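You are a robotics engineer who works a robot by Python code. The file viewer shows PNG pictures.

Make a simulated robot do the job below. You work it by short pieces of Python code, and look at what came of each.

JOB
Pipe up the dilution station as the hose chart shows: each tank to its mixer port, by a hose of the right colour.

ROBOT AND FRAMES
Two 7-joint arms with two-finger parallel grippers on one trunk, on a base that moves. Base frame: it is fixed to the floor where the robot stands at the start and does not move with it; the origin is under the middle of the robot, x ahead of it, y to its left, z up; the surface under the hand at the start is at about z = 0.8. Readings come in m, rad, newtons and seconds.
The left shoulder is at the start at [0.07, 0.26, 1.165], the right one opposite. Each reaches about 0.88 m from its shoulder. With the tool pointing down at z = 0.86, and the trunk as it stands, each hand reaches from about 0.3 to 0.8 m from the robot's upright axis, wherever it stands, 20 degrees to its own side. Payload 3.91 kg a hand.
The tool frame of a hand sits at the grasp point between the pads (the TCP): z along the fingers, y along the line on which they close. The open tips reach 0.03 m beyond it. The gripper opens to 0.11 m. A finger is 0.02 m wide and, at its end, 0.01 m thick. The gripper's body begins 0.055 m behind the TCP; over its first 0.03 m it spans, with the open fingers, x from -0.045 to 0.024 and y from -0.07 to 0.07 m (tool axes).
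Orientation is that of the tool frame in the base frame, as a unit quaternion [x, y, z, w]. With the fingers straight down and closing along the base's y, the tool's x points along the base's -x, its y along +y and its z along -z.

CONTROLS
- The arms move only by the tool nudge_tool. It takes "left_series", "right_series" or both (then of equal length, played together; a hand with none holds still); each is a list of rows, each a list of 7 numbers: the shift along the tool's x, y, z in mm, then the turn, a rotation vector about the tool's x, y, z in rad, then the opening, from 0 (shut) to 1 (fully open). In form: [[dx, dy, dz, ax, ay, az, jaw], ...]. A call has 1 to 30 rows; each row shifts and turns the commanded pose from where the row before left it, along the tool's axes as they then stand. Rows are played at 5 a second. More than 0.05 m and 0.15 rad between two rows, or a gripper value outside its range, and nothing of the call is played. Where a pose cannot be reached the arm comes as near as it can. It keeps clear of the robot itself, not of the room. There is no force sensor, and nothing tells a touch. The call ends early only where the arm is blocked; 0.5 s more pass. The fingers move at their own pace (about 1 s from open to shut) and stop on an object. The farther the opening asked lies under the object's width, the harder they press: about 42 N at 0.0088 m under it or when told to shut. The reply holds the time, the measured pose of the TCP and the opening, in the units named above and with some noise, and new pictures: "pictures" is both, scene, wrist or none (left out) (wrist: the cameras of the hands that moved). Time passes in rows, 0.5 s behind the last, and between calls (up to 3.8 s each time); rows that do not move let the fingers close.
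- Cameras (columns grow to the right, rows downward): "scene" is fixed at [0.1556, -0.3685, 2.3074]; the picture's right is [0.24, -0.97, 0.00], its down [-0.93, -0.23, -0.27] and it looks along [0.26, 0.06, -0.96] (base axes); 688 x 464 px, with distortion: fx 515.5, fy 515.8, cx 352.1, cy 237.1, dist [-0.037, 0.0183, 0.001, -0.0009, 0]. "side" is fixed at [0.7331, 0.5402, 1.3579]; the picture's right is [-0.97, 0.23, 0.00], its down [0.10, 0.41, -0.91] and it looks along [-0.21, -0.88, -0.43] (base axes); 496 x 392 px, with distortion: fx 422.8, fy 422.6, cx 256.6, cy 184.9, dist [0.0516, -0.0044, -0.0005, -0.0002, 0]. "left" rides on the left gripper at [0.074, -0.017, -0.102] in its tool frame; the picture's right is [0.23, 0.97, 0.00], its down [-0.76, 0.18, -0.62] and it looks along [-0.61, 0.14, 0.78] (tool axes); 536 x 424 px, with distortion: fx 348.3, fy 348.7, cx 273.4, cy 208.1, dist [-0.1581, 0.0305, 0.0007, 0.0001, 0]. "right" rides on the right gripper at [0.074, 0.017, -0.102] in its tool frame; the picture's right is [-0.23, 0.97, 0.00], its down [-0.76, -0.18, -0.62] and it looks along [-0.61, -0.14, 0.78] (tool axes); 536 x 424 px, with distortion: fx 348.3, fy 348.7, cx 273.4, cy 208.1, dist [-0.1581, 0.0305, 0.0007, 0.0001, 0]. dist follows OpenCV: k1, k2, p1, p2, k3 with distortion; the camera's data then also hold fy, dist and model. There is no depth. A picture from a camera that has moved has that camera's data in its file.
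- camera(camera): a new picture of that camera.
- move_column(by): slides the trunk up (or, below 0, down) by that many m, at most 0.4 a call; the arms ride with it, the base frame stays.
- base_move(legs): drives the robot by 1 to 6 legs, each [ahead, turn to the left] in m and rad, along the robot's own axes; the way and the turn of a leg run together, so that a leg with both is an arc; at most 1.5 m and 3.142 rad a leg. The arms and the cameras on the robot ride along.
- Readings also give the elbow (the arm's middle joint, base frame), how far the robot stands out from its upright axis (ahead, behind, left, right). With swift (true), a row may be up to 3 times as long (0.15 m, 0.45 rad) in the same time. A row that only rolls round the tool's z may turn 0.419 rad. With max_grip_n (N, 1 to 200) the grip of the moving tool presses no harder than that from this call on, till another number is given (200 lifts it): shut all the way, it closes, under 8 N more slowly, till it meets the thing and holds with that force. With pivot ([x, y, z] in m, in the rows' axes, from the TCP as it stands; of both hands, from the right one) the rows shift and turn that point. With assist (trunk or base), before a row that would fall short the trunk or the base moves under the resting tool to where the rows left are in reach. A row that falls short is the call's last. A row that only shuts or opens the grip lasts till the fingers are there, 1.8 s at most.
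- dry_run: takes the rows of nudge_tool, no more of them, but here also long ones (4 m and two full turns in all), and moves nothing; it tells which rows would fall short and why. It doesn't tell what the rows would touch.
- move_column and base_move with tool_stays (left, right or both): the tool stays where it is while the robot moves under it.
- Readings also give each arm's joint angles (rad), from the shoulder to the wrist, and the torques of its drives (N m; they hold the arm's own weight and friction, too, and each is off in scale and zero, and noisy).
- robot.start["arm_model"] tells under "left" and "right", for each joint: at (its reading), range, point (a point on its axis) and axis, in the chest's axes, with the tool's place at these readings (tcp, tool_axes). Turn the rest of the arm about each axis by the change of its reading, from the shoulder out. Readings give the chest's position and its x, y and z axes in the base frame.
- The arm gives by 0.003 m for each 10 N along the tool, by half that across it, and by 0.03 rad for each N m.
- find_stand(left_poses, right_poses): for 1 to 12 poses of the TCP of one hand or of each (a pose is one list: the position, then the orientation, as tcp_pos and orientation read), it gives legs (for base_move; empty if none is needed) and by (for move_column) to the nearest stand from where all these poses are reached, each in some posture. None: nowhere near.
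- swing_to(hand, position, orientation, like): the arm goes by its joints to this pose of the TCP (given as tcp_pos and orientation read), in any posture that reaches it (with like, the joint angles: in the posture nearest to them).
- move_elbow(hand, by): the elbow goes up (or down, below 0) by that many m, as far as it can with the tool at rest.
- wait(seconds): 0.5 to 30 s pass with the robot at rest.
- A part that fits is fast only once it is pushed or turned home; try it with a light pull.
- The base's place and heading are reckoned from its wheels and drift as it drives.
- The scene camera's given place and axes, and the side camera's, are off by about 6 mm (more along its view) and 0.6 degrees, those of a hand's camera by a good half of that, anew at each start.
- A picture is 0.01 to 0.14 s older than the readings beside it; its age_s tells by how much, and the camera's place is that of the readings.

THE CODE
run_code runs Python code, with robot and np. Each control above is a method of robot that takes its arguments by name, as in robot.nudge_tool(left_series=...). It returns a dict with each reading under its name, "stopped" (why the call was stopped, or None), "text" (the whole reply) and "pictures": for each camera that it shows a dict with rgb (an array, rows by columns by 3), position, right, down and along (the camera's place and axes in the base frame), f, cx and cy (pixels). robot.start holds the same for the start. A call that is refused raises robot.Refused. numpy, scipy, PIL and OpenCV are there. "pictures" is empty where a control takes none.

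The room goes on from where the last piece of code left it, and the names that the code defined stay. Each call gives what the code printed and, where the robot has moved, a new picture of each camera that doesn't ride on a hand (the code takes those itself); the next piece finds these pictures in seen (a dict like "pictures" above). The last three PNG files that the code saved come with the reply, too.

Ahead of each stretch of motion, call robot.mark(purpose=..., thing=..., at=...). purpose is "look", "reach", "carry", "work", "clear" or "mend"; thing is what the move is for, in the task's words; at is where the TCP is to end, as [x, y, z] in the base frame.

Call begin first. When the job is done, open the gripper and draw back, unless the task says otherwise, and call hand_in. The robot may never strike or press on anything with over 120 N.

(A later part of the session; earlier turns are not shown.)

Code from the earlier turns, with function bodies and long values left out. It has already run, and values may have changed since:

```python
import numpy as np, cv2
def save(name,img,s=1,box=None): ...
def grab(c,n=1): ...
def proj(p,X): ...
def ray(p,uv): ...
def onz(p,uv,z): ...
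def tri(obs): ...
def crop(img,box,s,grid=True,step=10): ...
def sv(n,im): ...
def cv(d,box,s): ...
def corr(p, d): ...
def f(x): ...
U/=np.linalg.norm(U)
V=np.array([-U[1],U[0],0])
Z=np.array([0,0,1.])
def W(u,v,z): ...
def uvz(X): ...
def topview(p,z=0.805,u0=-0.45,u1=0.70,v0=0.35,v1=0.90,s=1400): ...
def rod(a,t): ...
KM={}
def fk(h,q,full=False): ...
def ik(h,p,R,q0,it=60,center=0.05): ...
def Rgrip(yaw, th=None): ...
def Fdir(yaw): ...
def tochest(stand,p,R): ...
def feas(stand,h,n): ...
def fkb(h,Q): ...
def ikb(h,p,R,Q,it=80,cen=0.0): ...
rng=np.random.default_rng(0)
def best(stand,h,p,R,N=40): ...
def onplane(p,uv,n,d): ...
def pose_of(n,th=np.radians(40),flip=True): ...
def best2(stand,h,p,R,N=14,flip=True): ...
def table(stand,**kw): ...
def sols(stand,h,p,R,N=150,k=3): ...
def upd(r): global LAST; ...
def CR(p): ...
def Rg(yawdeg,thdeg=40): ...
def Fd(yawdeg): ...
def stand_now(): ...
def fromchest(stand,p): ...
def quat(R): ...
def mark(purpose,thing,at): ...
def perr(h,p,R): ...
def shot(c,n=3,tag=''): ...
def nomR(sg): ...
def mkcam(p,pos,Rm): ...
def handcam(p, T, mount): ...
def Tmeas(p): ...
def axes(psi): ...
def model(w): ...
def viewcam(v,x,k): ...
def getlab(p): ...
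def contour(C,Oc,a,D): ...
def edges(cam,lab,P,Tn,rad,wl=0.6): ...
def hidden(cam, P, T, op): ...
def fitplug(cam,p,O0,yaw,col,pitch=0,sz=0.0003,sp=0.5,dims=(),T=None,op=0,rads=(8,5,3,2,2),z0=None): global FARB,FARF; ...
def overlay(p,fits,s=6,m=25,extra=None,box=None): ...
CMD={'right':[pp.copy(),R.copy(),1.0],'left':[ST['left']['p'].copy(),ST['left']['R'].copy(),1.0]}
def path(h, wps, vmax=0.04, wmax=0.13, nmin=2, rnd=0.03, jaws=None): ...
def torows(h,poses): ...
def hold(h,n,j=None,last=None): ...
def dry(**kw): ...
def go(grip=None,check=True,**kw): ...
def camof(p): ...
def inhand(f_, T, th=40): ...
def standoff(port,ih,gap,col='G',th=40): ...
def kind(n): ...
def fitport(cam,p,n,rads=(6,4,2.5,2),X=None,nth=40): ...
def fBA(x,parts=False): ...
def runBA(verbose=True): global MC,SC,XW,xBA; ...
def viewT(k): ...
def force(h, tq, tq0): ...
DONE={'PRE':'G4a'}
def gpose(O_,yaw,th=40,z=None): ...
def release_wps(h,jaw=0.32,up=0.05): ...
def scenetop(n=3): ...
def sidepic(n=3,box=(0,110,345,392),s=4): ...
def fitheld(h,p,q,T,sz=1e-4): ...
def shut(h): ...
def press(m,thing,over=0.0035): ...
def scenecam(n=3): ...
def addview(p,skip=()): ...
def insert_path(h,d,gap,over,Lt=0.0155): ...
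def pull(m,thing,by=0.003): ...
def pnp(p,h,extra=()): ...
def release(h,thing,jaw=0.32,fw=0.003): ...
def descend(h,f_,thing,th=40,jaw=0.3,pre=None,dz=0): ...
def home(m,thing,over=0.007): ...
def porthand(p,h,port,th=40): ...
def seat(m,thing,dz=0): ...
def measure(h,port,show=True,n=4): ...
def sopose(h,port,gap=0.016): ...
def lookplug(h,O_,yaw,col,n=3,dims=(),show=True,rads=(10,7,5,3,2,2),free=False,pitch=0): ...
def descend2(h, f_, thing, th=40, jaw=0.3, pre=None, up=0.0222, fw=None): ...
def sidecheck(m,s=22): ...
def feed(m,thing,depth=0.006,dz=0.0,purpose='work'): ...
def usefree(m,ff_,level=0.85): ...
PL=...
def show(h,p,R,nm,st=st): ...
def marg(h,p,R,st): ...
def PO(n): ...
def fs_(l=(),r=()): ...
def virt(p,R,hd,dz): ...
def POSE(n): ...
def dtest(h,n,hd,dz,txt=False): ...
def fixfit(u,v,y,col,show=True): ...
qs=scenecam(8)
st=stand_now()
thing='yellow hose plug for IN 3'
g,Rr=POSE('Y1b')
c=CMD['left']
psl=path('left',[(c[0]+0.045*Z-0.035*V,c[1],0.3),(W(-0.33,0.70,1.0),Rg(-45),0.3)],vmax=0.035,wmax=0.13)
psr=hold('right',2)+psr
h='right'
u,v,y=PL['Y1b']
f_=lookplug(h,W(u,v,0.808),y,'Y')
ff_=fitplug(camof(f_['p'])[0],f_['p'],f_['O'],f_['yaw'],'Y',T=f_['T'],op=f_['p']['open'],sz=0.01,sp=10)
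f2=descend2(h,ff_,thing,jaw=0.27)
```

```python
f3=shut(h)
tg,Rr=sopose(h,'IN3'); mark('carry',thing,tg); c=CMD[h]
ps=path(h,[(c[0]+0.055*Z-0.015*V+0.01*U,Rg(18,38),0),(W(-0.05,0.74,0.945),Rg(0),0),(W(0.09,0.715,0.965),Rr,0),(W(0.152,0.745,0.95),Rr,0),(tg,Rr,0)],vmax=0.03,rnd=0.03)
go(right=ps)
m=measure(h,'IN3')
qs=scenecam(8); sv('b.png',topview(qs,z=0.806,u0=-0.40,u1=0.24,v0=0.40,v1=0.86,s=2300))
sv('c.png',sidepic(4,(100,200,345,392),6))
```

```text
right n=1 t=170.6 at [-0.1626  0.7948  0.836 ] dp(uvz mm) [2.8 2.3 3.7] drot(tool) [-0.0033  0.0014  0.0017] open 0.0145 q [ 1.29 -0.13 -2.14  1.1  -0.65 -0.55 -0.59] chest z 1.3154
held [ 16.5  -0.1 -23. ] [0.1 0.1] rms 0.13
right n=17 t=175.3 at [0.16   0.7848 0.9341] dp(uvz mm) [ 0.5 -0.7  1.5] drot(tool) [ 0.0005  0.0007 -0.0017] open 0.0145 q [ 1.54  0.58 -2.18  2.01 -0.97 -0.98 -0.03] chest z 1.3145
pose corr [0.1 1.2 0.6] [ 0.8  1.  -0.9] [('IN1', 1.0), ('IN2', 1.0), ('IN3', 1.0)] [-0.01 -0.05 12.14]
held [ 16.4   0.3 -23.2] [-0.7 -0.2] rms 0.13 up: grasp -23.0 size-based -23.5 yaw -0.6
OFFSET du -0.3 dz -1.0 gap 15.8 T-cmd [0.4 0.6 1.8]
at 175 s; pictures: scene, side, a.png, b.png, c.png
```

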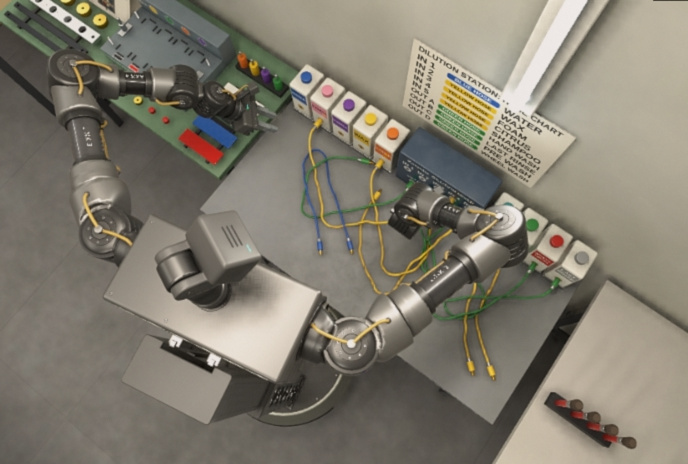

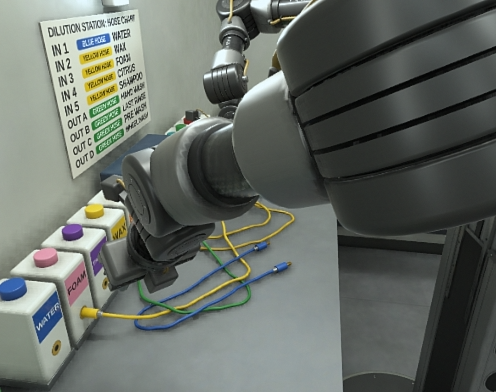

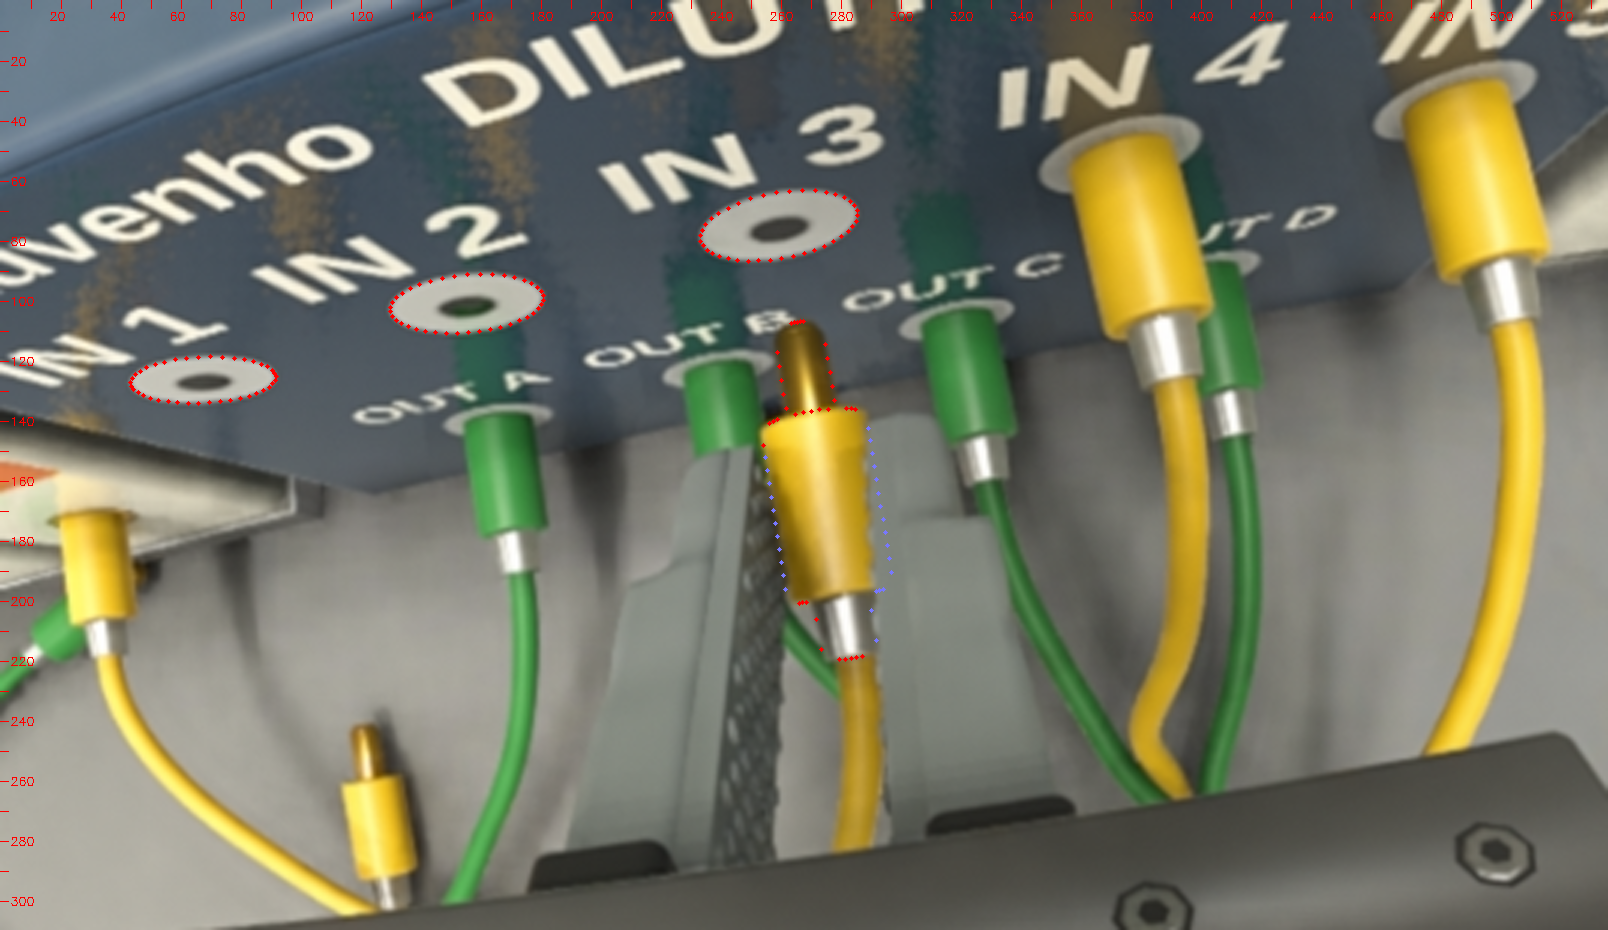

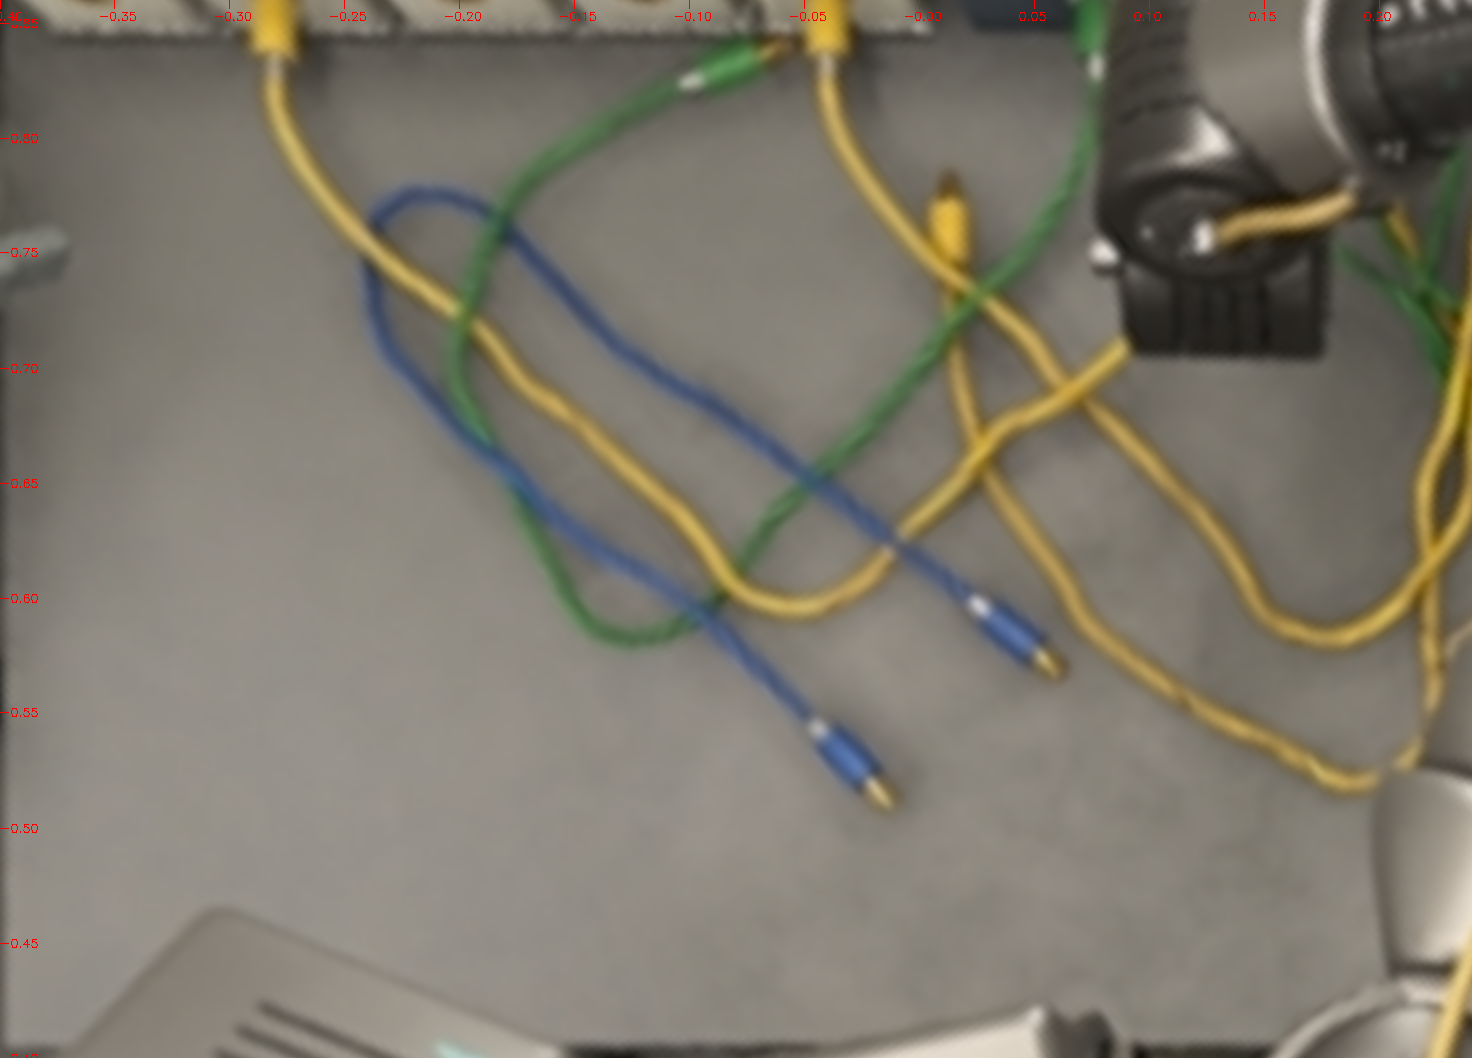

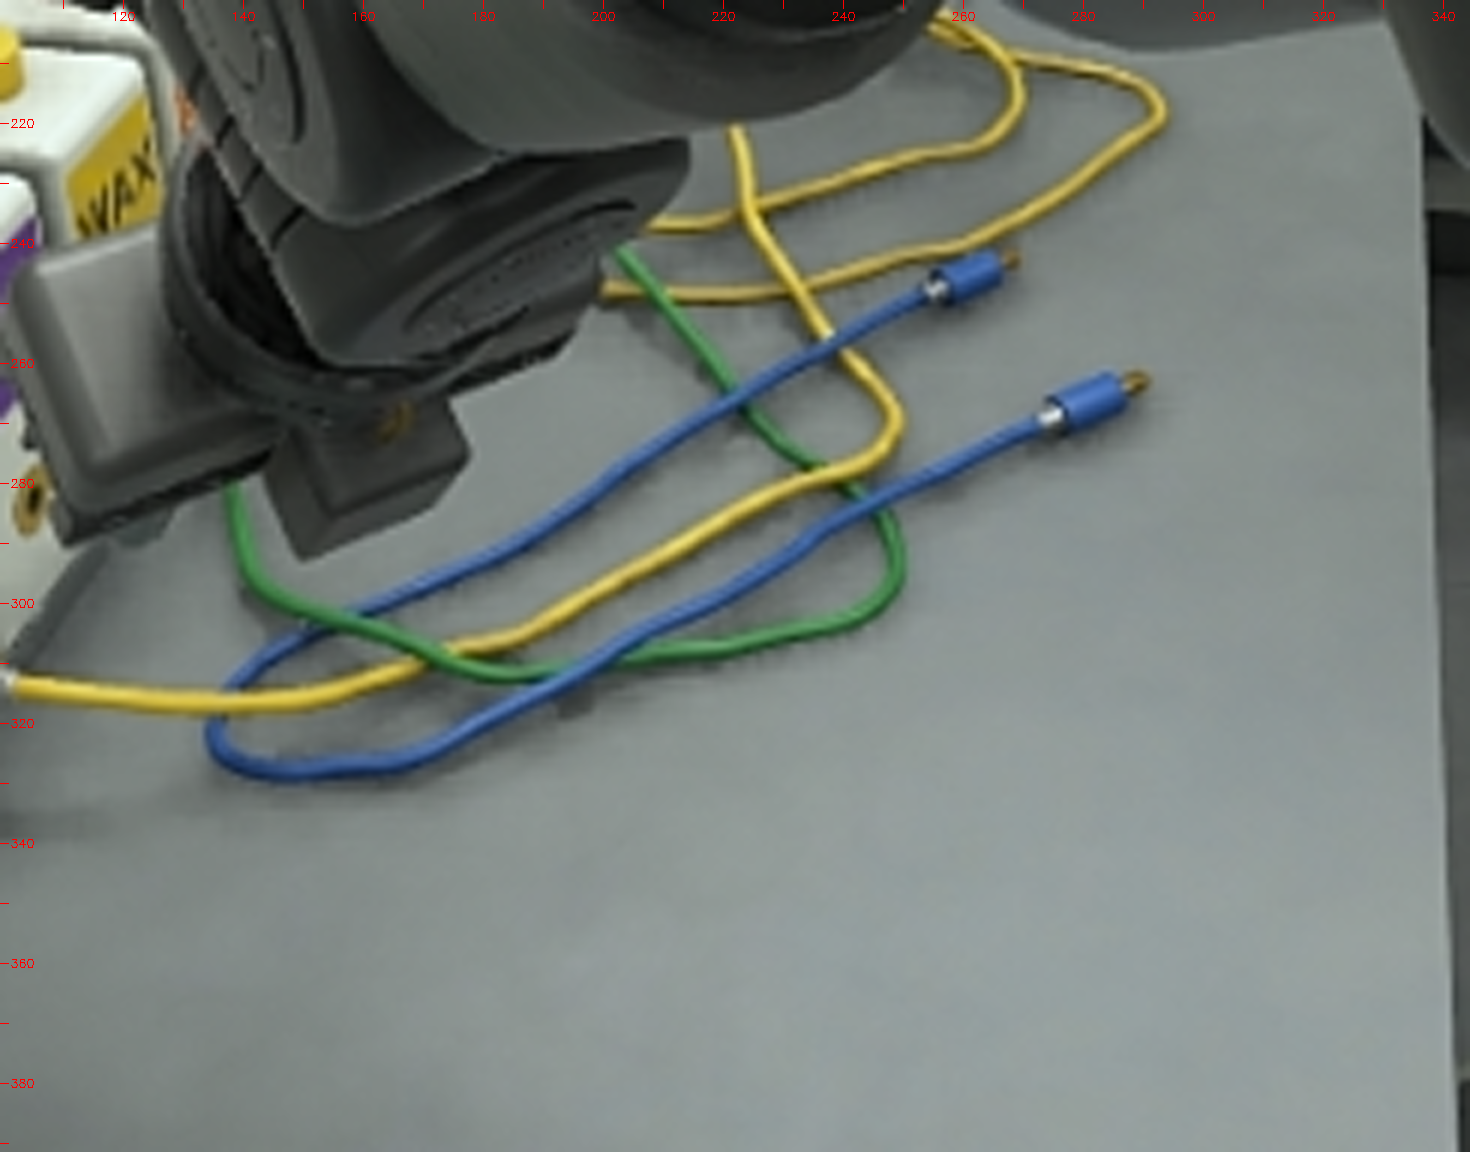

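```python
ok=seat(m,thing); print(ok)
qs=scenecam(8); sv('b.png',topview(qs,z=0.806,u0=-0.40,u1=0.24,v0=0.40,v1=0.88,s=2300))
```

```text
right n=5 t=176.7 at [0.1609 0.8062 0.9347] dp(uvz mm) [ 1.8 -2.1  3.1] drot(tool) [-0.0002  0.0005  0.0001] open 0.0145 q [ 1.54  0.59 -2.17  1.94 -0.9  -0.93 -0.14] chest z 1.3129
force [-2.2  2.9 -0.4]
tip-port (u,v,z mm), if the plug has not slipped [ 0.1  5.  -0.1] ['IN1', 'IN2', 'IN3']
right n=3 t=177.5 at [0.1605 0.8167 0.9336] dp(uvz mm) [ 1.4 -7.2  2. ] drot(tool) [ 0.0008 -0.0103 -0.0024] open 0.0145 q [ 1.54  0.6  -2.17  1.9  -0.86 -0.89 -0.2 ] chest z 1.315
push force [-0.5 17.6 -5.5]
seated: port in hand (array([ 28.5,  -1.5, -21.4]), ['IN1', 'IN2', 'IN3']) plug [ 16.4   0.3 -23.2]
right n=2 t=178.2 at [0.1604 0.8162 0.9331] dp(uvz mm) [1.3 2.8 1.5] drot(tool) [-0.004   0.0055  0.0012] open 0.0145 q [ 1.54  0.6  -2.17  1.92 -0.88 -0.92 -0.17] chest z 1.314
force change [ -3.5 -19.8   2. ] tcp moved [-0.1 -0.5 -0.5]
pulled: port in hand (array([ 28.8,  -1.4, -21.4]), ['IN1', 'IN2', 'IN3'])
True
at 178 s; pictures: scene, side, a.png, b.png
```

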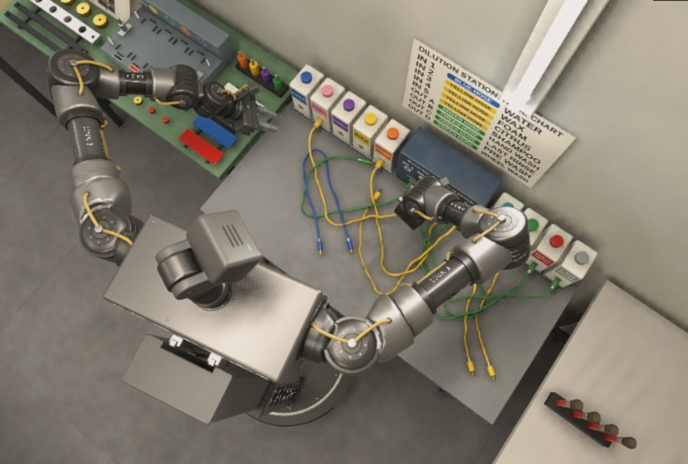

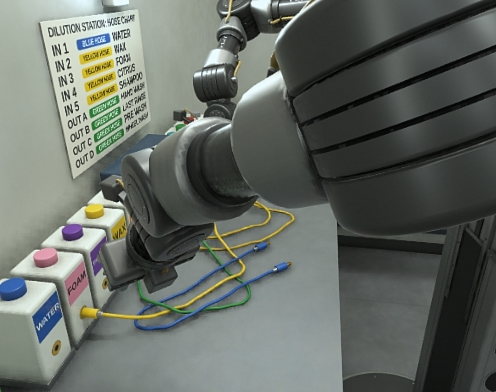

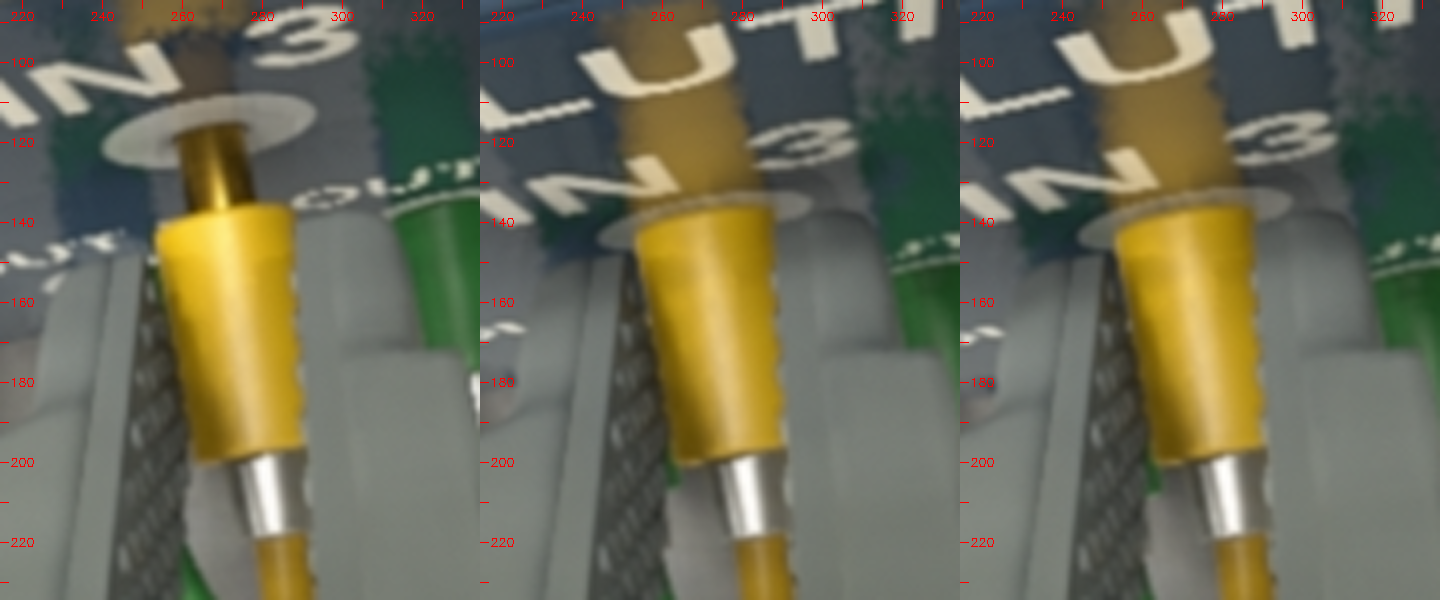

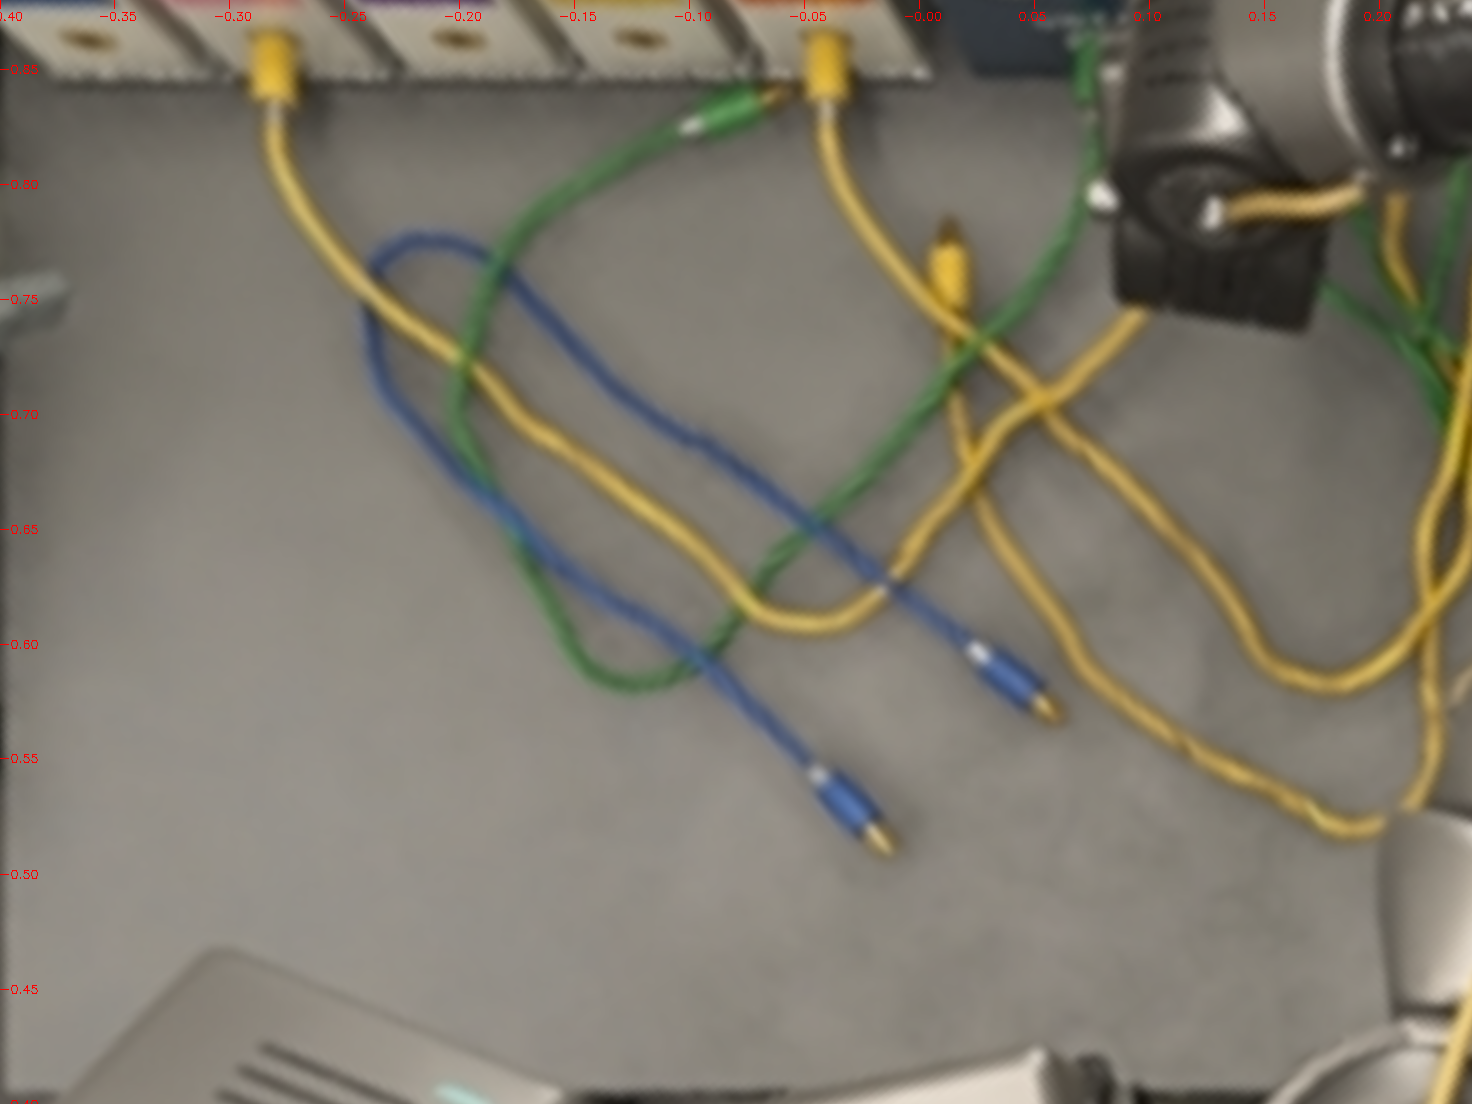

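```python
DONE['IN3']='Y1b'
for nm,(u,v,y,col) in dict(G1a=(-0.084,0.832,-70,'G'),B1=(0.038,0.585,-130,'B'),B2=(-0.033,0.53,-140,'B')).items():
    a=fitplug(qs,qs,W(u,v,0.808),y,col,rads=(3,2,2)); PL[nm]=(uvz(a['O'])[0],uvz(a['O'])[1],a['yaw']); print(nm,np.round(PL[nm],4))
np.set_printoptions(precision=2,suppress=True,linewidth=220); st=stand_now()
def solsj(st_,h,p,R,sign,N=120):
    pc,Rc=tochest(st_,p,R); lo,hi=KM[h]['rng'].T; Q0=rng.uniform(lo,hi,(N,7)); Q0[:,6]=sign*rng.uniform(1.5,2.9,N); Q0[:,2]=-np.abs(Q0[:,2])
    Q,e,m_,pts=ikb(h,pc,Rc,Q0,cen=0.3,it=70); ok=(e<0.002)&(Q[:,6]*sign>0)
    if not ok.any(): return None
    i=np.argmax(np.where(ok,m_,-1)); return Q[i],round(float(m_[i]),2)
u,v,y=PL['B2']
for hd in (11.5,0,-10):
    for zc in (1.315,1.40):
        for th in (40,30):
            s_=(st[0],st[1],np.radians(hd),zc); print(hd,zc,th,'B2+',solsj(s_,'left',*gpose(W(u,v,0.808),y,th),1))
for hd in (11.5,5,0,-5):
    s_=(st[0],st[1],np.radians(hd),1.315); print(hd,'B1',solsj(s_,'left',*POSE('B1'),-1),'IN1',solsj(s_,'left',*POSE('IN1'),-1))
np.set_printoptions(precision=4,suppress=True,linewidth=200)
```

```text
G1a [ -0.0819   0.831  -69.0692]
B1 [   0.0401    0.5844 -128.9831]
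B2 [  -0.0308    0.5296 -137.6301]
11.5 1.315 40 B2+ None
11.5 1.315 30 B2+ None
11.5 1.4 40 B2+ (array([ 0.78, -0.04, -1.35,  0.81, -1.37, -0.04,  2.8 ]), 0.1)
11.5 1.4 30 B2+ (array([ 0.71, -0.01, -1.24,  1.01, -1.4 , -0.35,  2.91]), 0.07)
0 1.315 40 B2+ None
0 1.315 30 B2+ None
0 1.4 40 B2+ (array([ 0.65,  0.22, -1.17,  1.14, -1.36, -0.14,  2.96]), 0.04)
0 1.4 30 B2+ (array([ 0.03, -0.28, -0.23,  1.46,  0.57, -1.89,  0.45]), 0.12)
-10 1.315 40 B2+ None
-10 1.315 30 B2+ None
-10 1.4 40 B2+ (array([ 0.44,  0.35, -0.84,  1.32, -1.46, -0.3 ,  2.99]), 0.01)
-10 1.4 30 B2+ (array([-0.05, -0.25, -0.09,  1.61,  0.59, -1.92,  0.44]), 0.09)
11.5 B1 (array([ 1.24, -0.13, -2.12,  1.18, -0.65,  0.49, -2.6 ]), 0.28) IN1 (array([ 0.91, -0.29, -1.21,  1.01, -0.42, -1.2 , -1.66]), 0.11)
5 B1 (array([ 1.23,  0.03, -2.06,  1.32, -0.64,  0.39, -2.57]), 0.44) IN1 (array([ 0.88, -0.15, -1.15,  1.17, -0.51, -1.29, -1.56]), 0.25)
0 B1 (array([ 1.22,  0.15, -2.03,  1.42, -0.63,  0.31, -2.54]), 0.46) IN1 (array([ 0.84, -0.05, -1.09,  1.28, -0.54, -1.37, -1.53]), 0.35)
-5 B1 (array([ 1.22,  0.26, -2.04,  1.52, -0.58,  0.25, -2.5 ]), 0.5) IN1 (array([ 0.78,  0.04, -1.01,  1.4 , -0.48, -1.44, -1.59]), 0.44)
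at 178 s; pictures: none, as the robot has not moved
```

```python
release('right',thing,jaw=0.28,fw=0.0025)
thing='blue hose plug for WATER'; g,Rr=POSE('B2'); mark('reach',thing,g)
c=CMD['right']; psr=path('right',[(c[0]+0.04*Z-0.03*V,c[1],0.28),(W(0.25,0.72,1.0),Rg(-15),0.3),(W(0.40,0.61,1.0),Rg(-45),0.3)],vmax=0.035,rnd=0.03)
psl=path('left',[(W(-0.12,0.58,0.94),Rg(-115),0.3),(g+0.06*Z,Rr,0.3)],vmax=0.035,wmax=0.13,rnd=0.04)
print(len(psl),len(psr)); print(dry(left=psl+[(g,Rr,0.3)]))
go(left=psl,right=psr)
h='left'; u,v,y=PL['B2']; f_=lookplug(h,W(u,v,0.808),y,'B')
ff_=fitplug(camof(f_['p'])[0],f_['p'],f_['O'],f_['yaw'],'B',T=f_['T'],op=f_['p']['open'],sz=0.01,sp=10); print('size-based',uvz(ff_['O']),ff_['pitch'])
pR=shot('right',4,'tangle'); sv('b.png',crop(pR['rgb'],(0,0,536,330),3))
```

```text
right n=2 t=178.9 at [0.1585 0.8149 0.9318] dp(uvz mm) [-0.5 -1.   0.2] drot(tool) [-0.004   0.0055  0.0012] open 0.0304 q [ 1.53  0.59 -2.17  1.91 -0.88 -0.92 -0.17] chest z 1.3128
14 12
every row is in reach
Traceback (most recent call last):
  File "code97", line 6, in <module>
    go(left=psl,right=psr)
    ~~^^^^^^^^^^^^^^^^^^^^
  File "code20", line 39, in go
    if 'every row is in reach' not in t: raise Exception('DRY: '+t)
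                                         ^^^^^^^^^^^^^^^^^^^^^^^^^^
Exception: DRY: right hand would fall short: row 7, 8, 9, 10, 11 (row 7: joint 3, 5 at its end (1 is at the shoulder); short by 0.024 m and 0.07 rad; the last pose is in reach with the trunk moved by 0.05 m; with assist the robot looks for a place from which the rows are in reach)
at 179 s; pictures: scene, side
```

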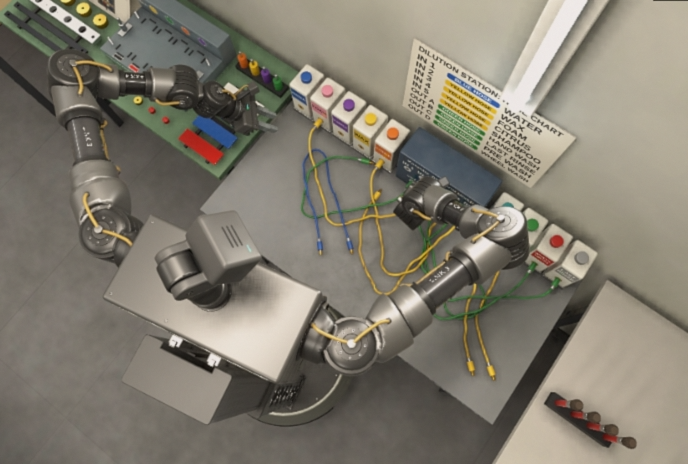

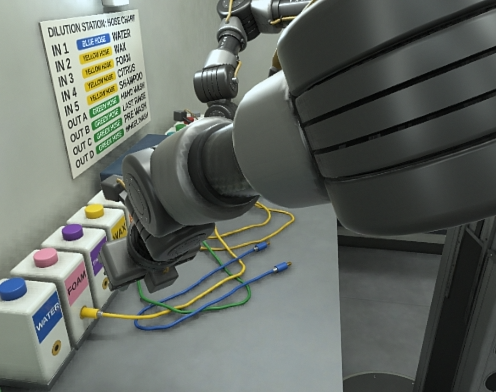

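```python
c=CMD['right']
for w in ([(W(0.25,0.73,0.995),Rg(0),0.3),(W(0.42,0.66,0.985),Rg(0),0.3)],[(W(0.25,0.74,0.995),Rg(0),0.3),(W(0.42,0.72,0.985),Rg(0),0.3)]):
    psr=path('right',[(c[0]+0.04*Z-0.03*V,c[1],0.28)]+w,vmax=0.035,rnd=0.03); t_=dry(right=psr); print(t_)
    if 'every row' in t_: break
go(left=psl,right=psr)
h='left'; u,v,y=PL['B2']; f_=lookplug(h,W(u,v,0.808),y,'B')
ff_=fitplug(camof(f_['p'])[0],f_['p'],f_['O'],f_['yaw'],'B',T=f_['T'],op=f_['p']['open'],sz=0.01,sp=10); print('size-based',uvz(ff_['O']),ff_['pitch'])
pR=shot('right',4,'tangle'); sv('b.png',crop(pR['rgb'],(0,0,536,330),3))
```

```text
every row is in reach
left n=14 t=182.2 at [-0.0434  0.5405  0.8908] dp(uvz mm) [-1.3 -1.6 -0.4] drot(tool) [-0.0047  0.0013 -0.0049] open 0.0333 q [ 1.48  0.02 -2.27  1.62 -0.49  0.46 -2.52] chest z 1.3143
right n=14 t=182.2 at [0.4185 0.6586 0.985 ] dp(uvz mm) [-1.5 -1.4  0. ] drot(tool) [ 0.003   0.0043 -0.0008] open 0.0330 q [ 1.31  1.7  -2.03  2.34 -0.22 -0.78 -1.34] chest z 1.3143
plug [-0.0315  0.5296  0.808 ] yaw -136.0 pitch -0.4 rms 0.08 used 61 T-cmd [-1.8 -1.3 -0.4]
size-based [-0.0315  0.5296  0.8078] -0.713867787524125
at 182 s; pictures: scene, side, a.png, b.png
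```

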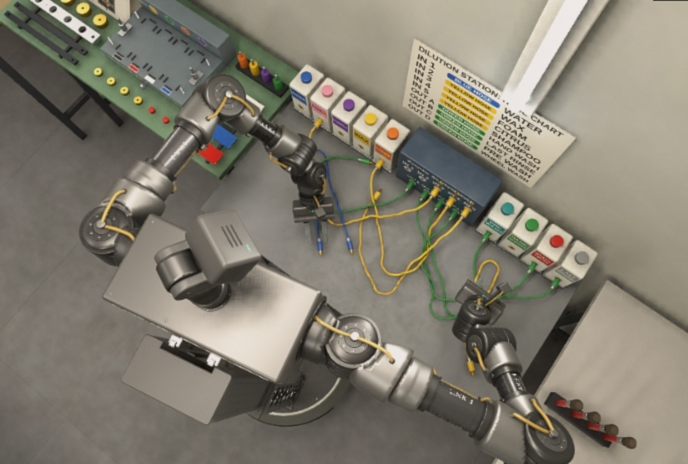

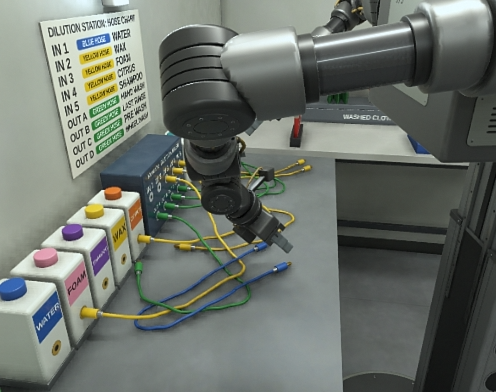

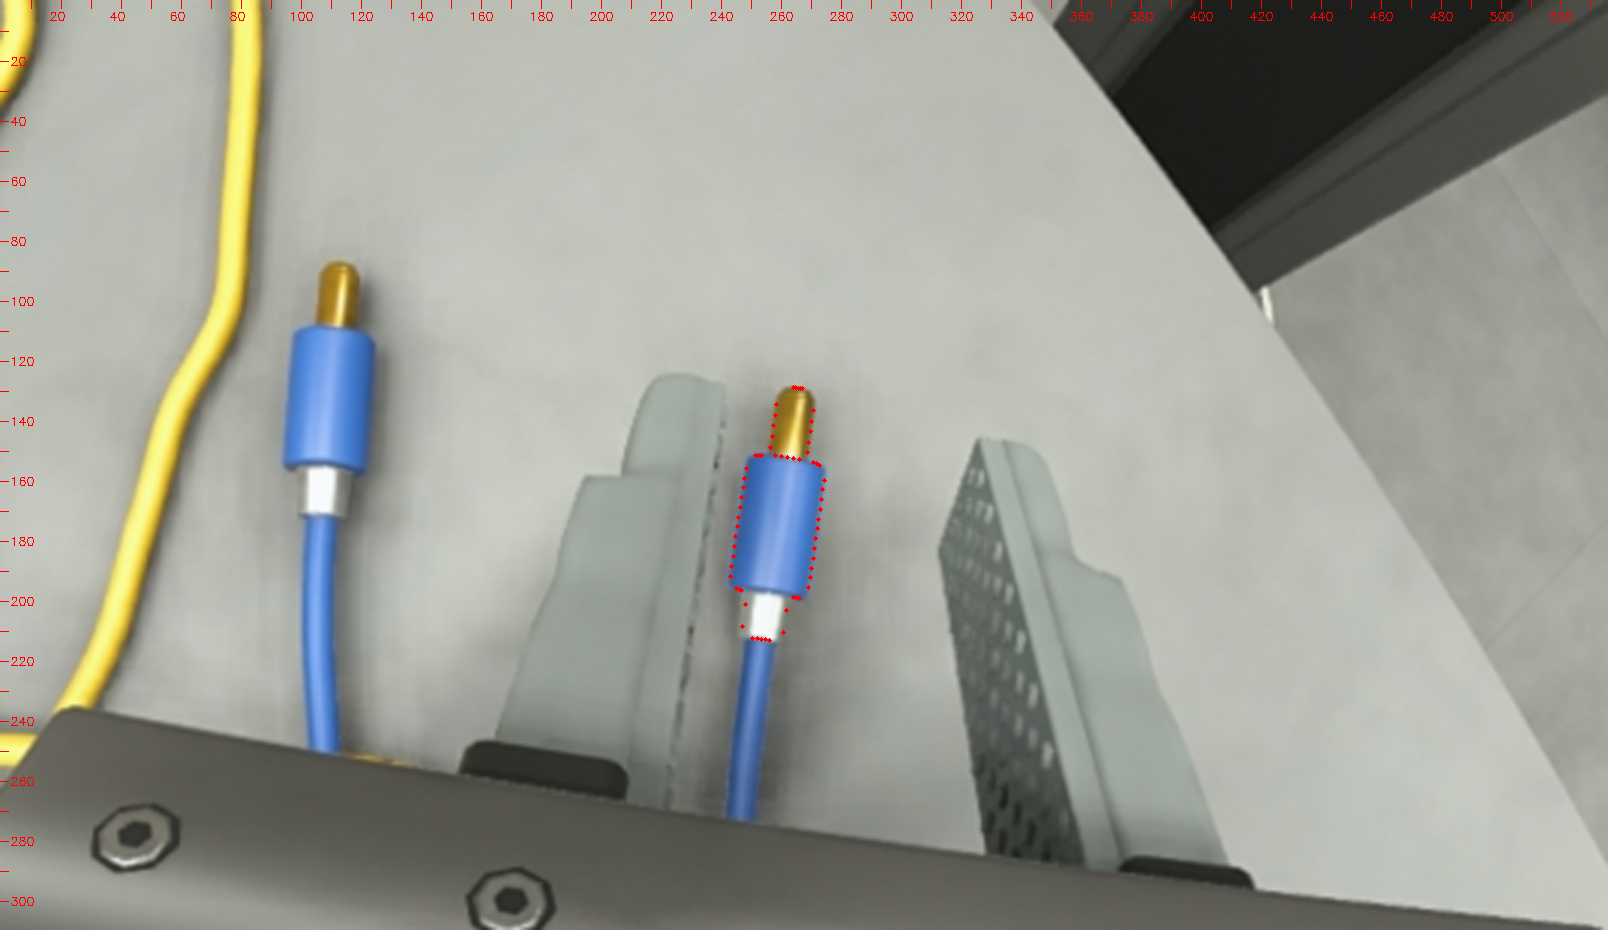

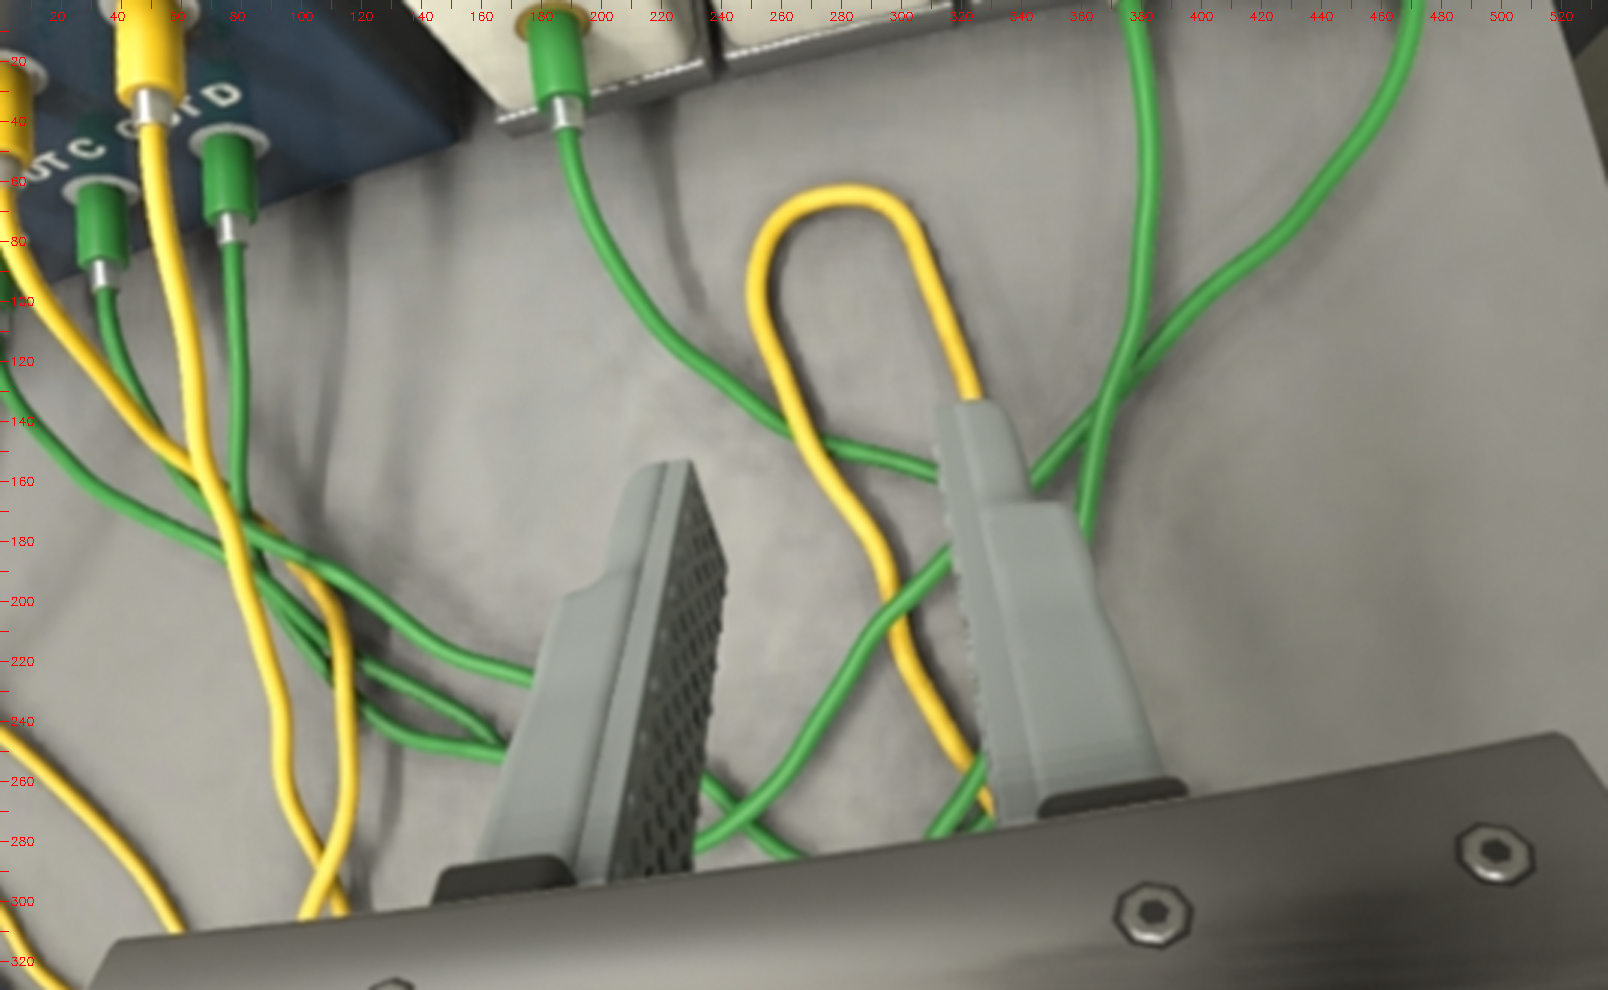

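```python
f2=descend(h,f_,thing,jaw=0.28); f3=shut(h)
tg,Rr=sopose(h,'WATER'); mark('carry',thing,tg); c=CMD[h]
w1=[(c[0]+0.04*Z-0.015*U,c[1],0),(W(-0.13,0.54,0.94),Rg(-125),0),(W(-0.24,0.56,0.98),Rg(-90),0),(W(-0.31,0.60,0.975),Rg(-45),0)]
w2=[(W(-0.345,0.66,0.93),Rg(-10),0),(W(-0.343,0.74,0.882),Rr,0),(tg,Rr,0)]
print(dry(left=w1+w2))
go(left=path(h,w1,vmax=0.033,wmax=0.13,rnd=0.03)); print('elbow',uvz(np.array(LAST['left_elbow'])))
qs=scenecam(6); sv('b.png',topview(qs,z=0.806,u0=-0.45,u1=0.19,v0=0.40,v1=0.88,s=2300))
sv('c.png',sidepic(4,(0,150,345,392),4)); sv('a.png',crop(shot('left',2)['rgb'],(0,0,536,330),3))
```

```text
left n=5 t=183.6 at [-0.042   0.5437  0.8317] dp(uvz mm) [-0.6  0.7 -0.5] drot(tool) [-0.0029  0.0037 -0.004 ] open 0.0305 q [ 1.35 -0.01 -2.32  1.47 -0.45  0.46 -2.58] chest z 1.3143
straddle: size-based [ 16.6  -0.8 -23.5] [-0.2 -0.1] rms 0.11 | table-based up -23.5
left n=1 t=184.1 at [-0.0428  0.5429  0.8327] dp(uvz mm) [-1.5 -0.   0.5] drot(tool) [-0.0024 -0.0007 -0.0034] open 0.0140 q [ 1.35 -0.01 -2.32  1.47 -0.46  0.46 -2.58] chest z 1.3143
held [ 17.6   0.2 -23.2] [-0.3 -0. ] rms 0.14
every row is in reach
left n=17 t=187.9 at [-0.3092  0.6015  0.9773] dp(uvz mm) [0.8 1.5 2.3] drot(tool) [ 0.0049 -0.0008  0.0013] open 0.0139 q [ 1.52  1.02 -2.1   2.2  -0.36 -0.35 -1.72] chest z 1.3134
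elbow [-0.6122  0.373   1.2843]
at 188 s; pictures: scene, side, b.png, c.png, a.png
```

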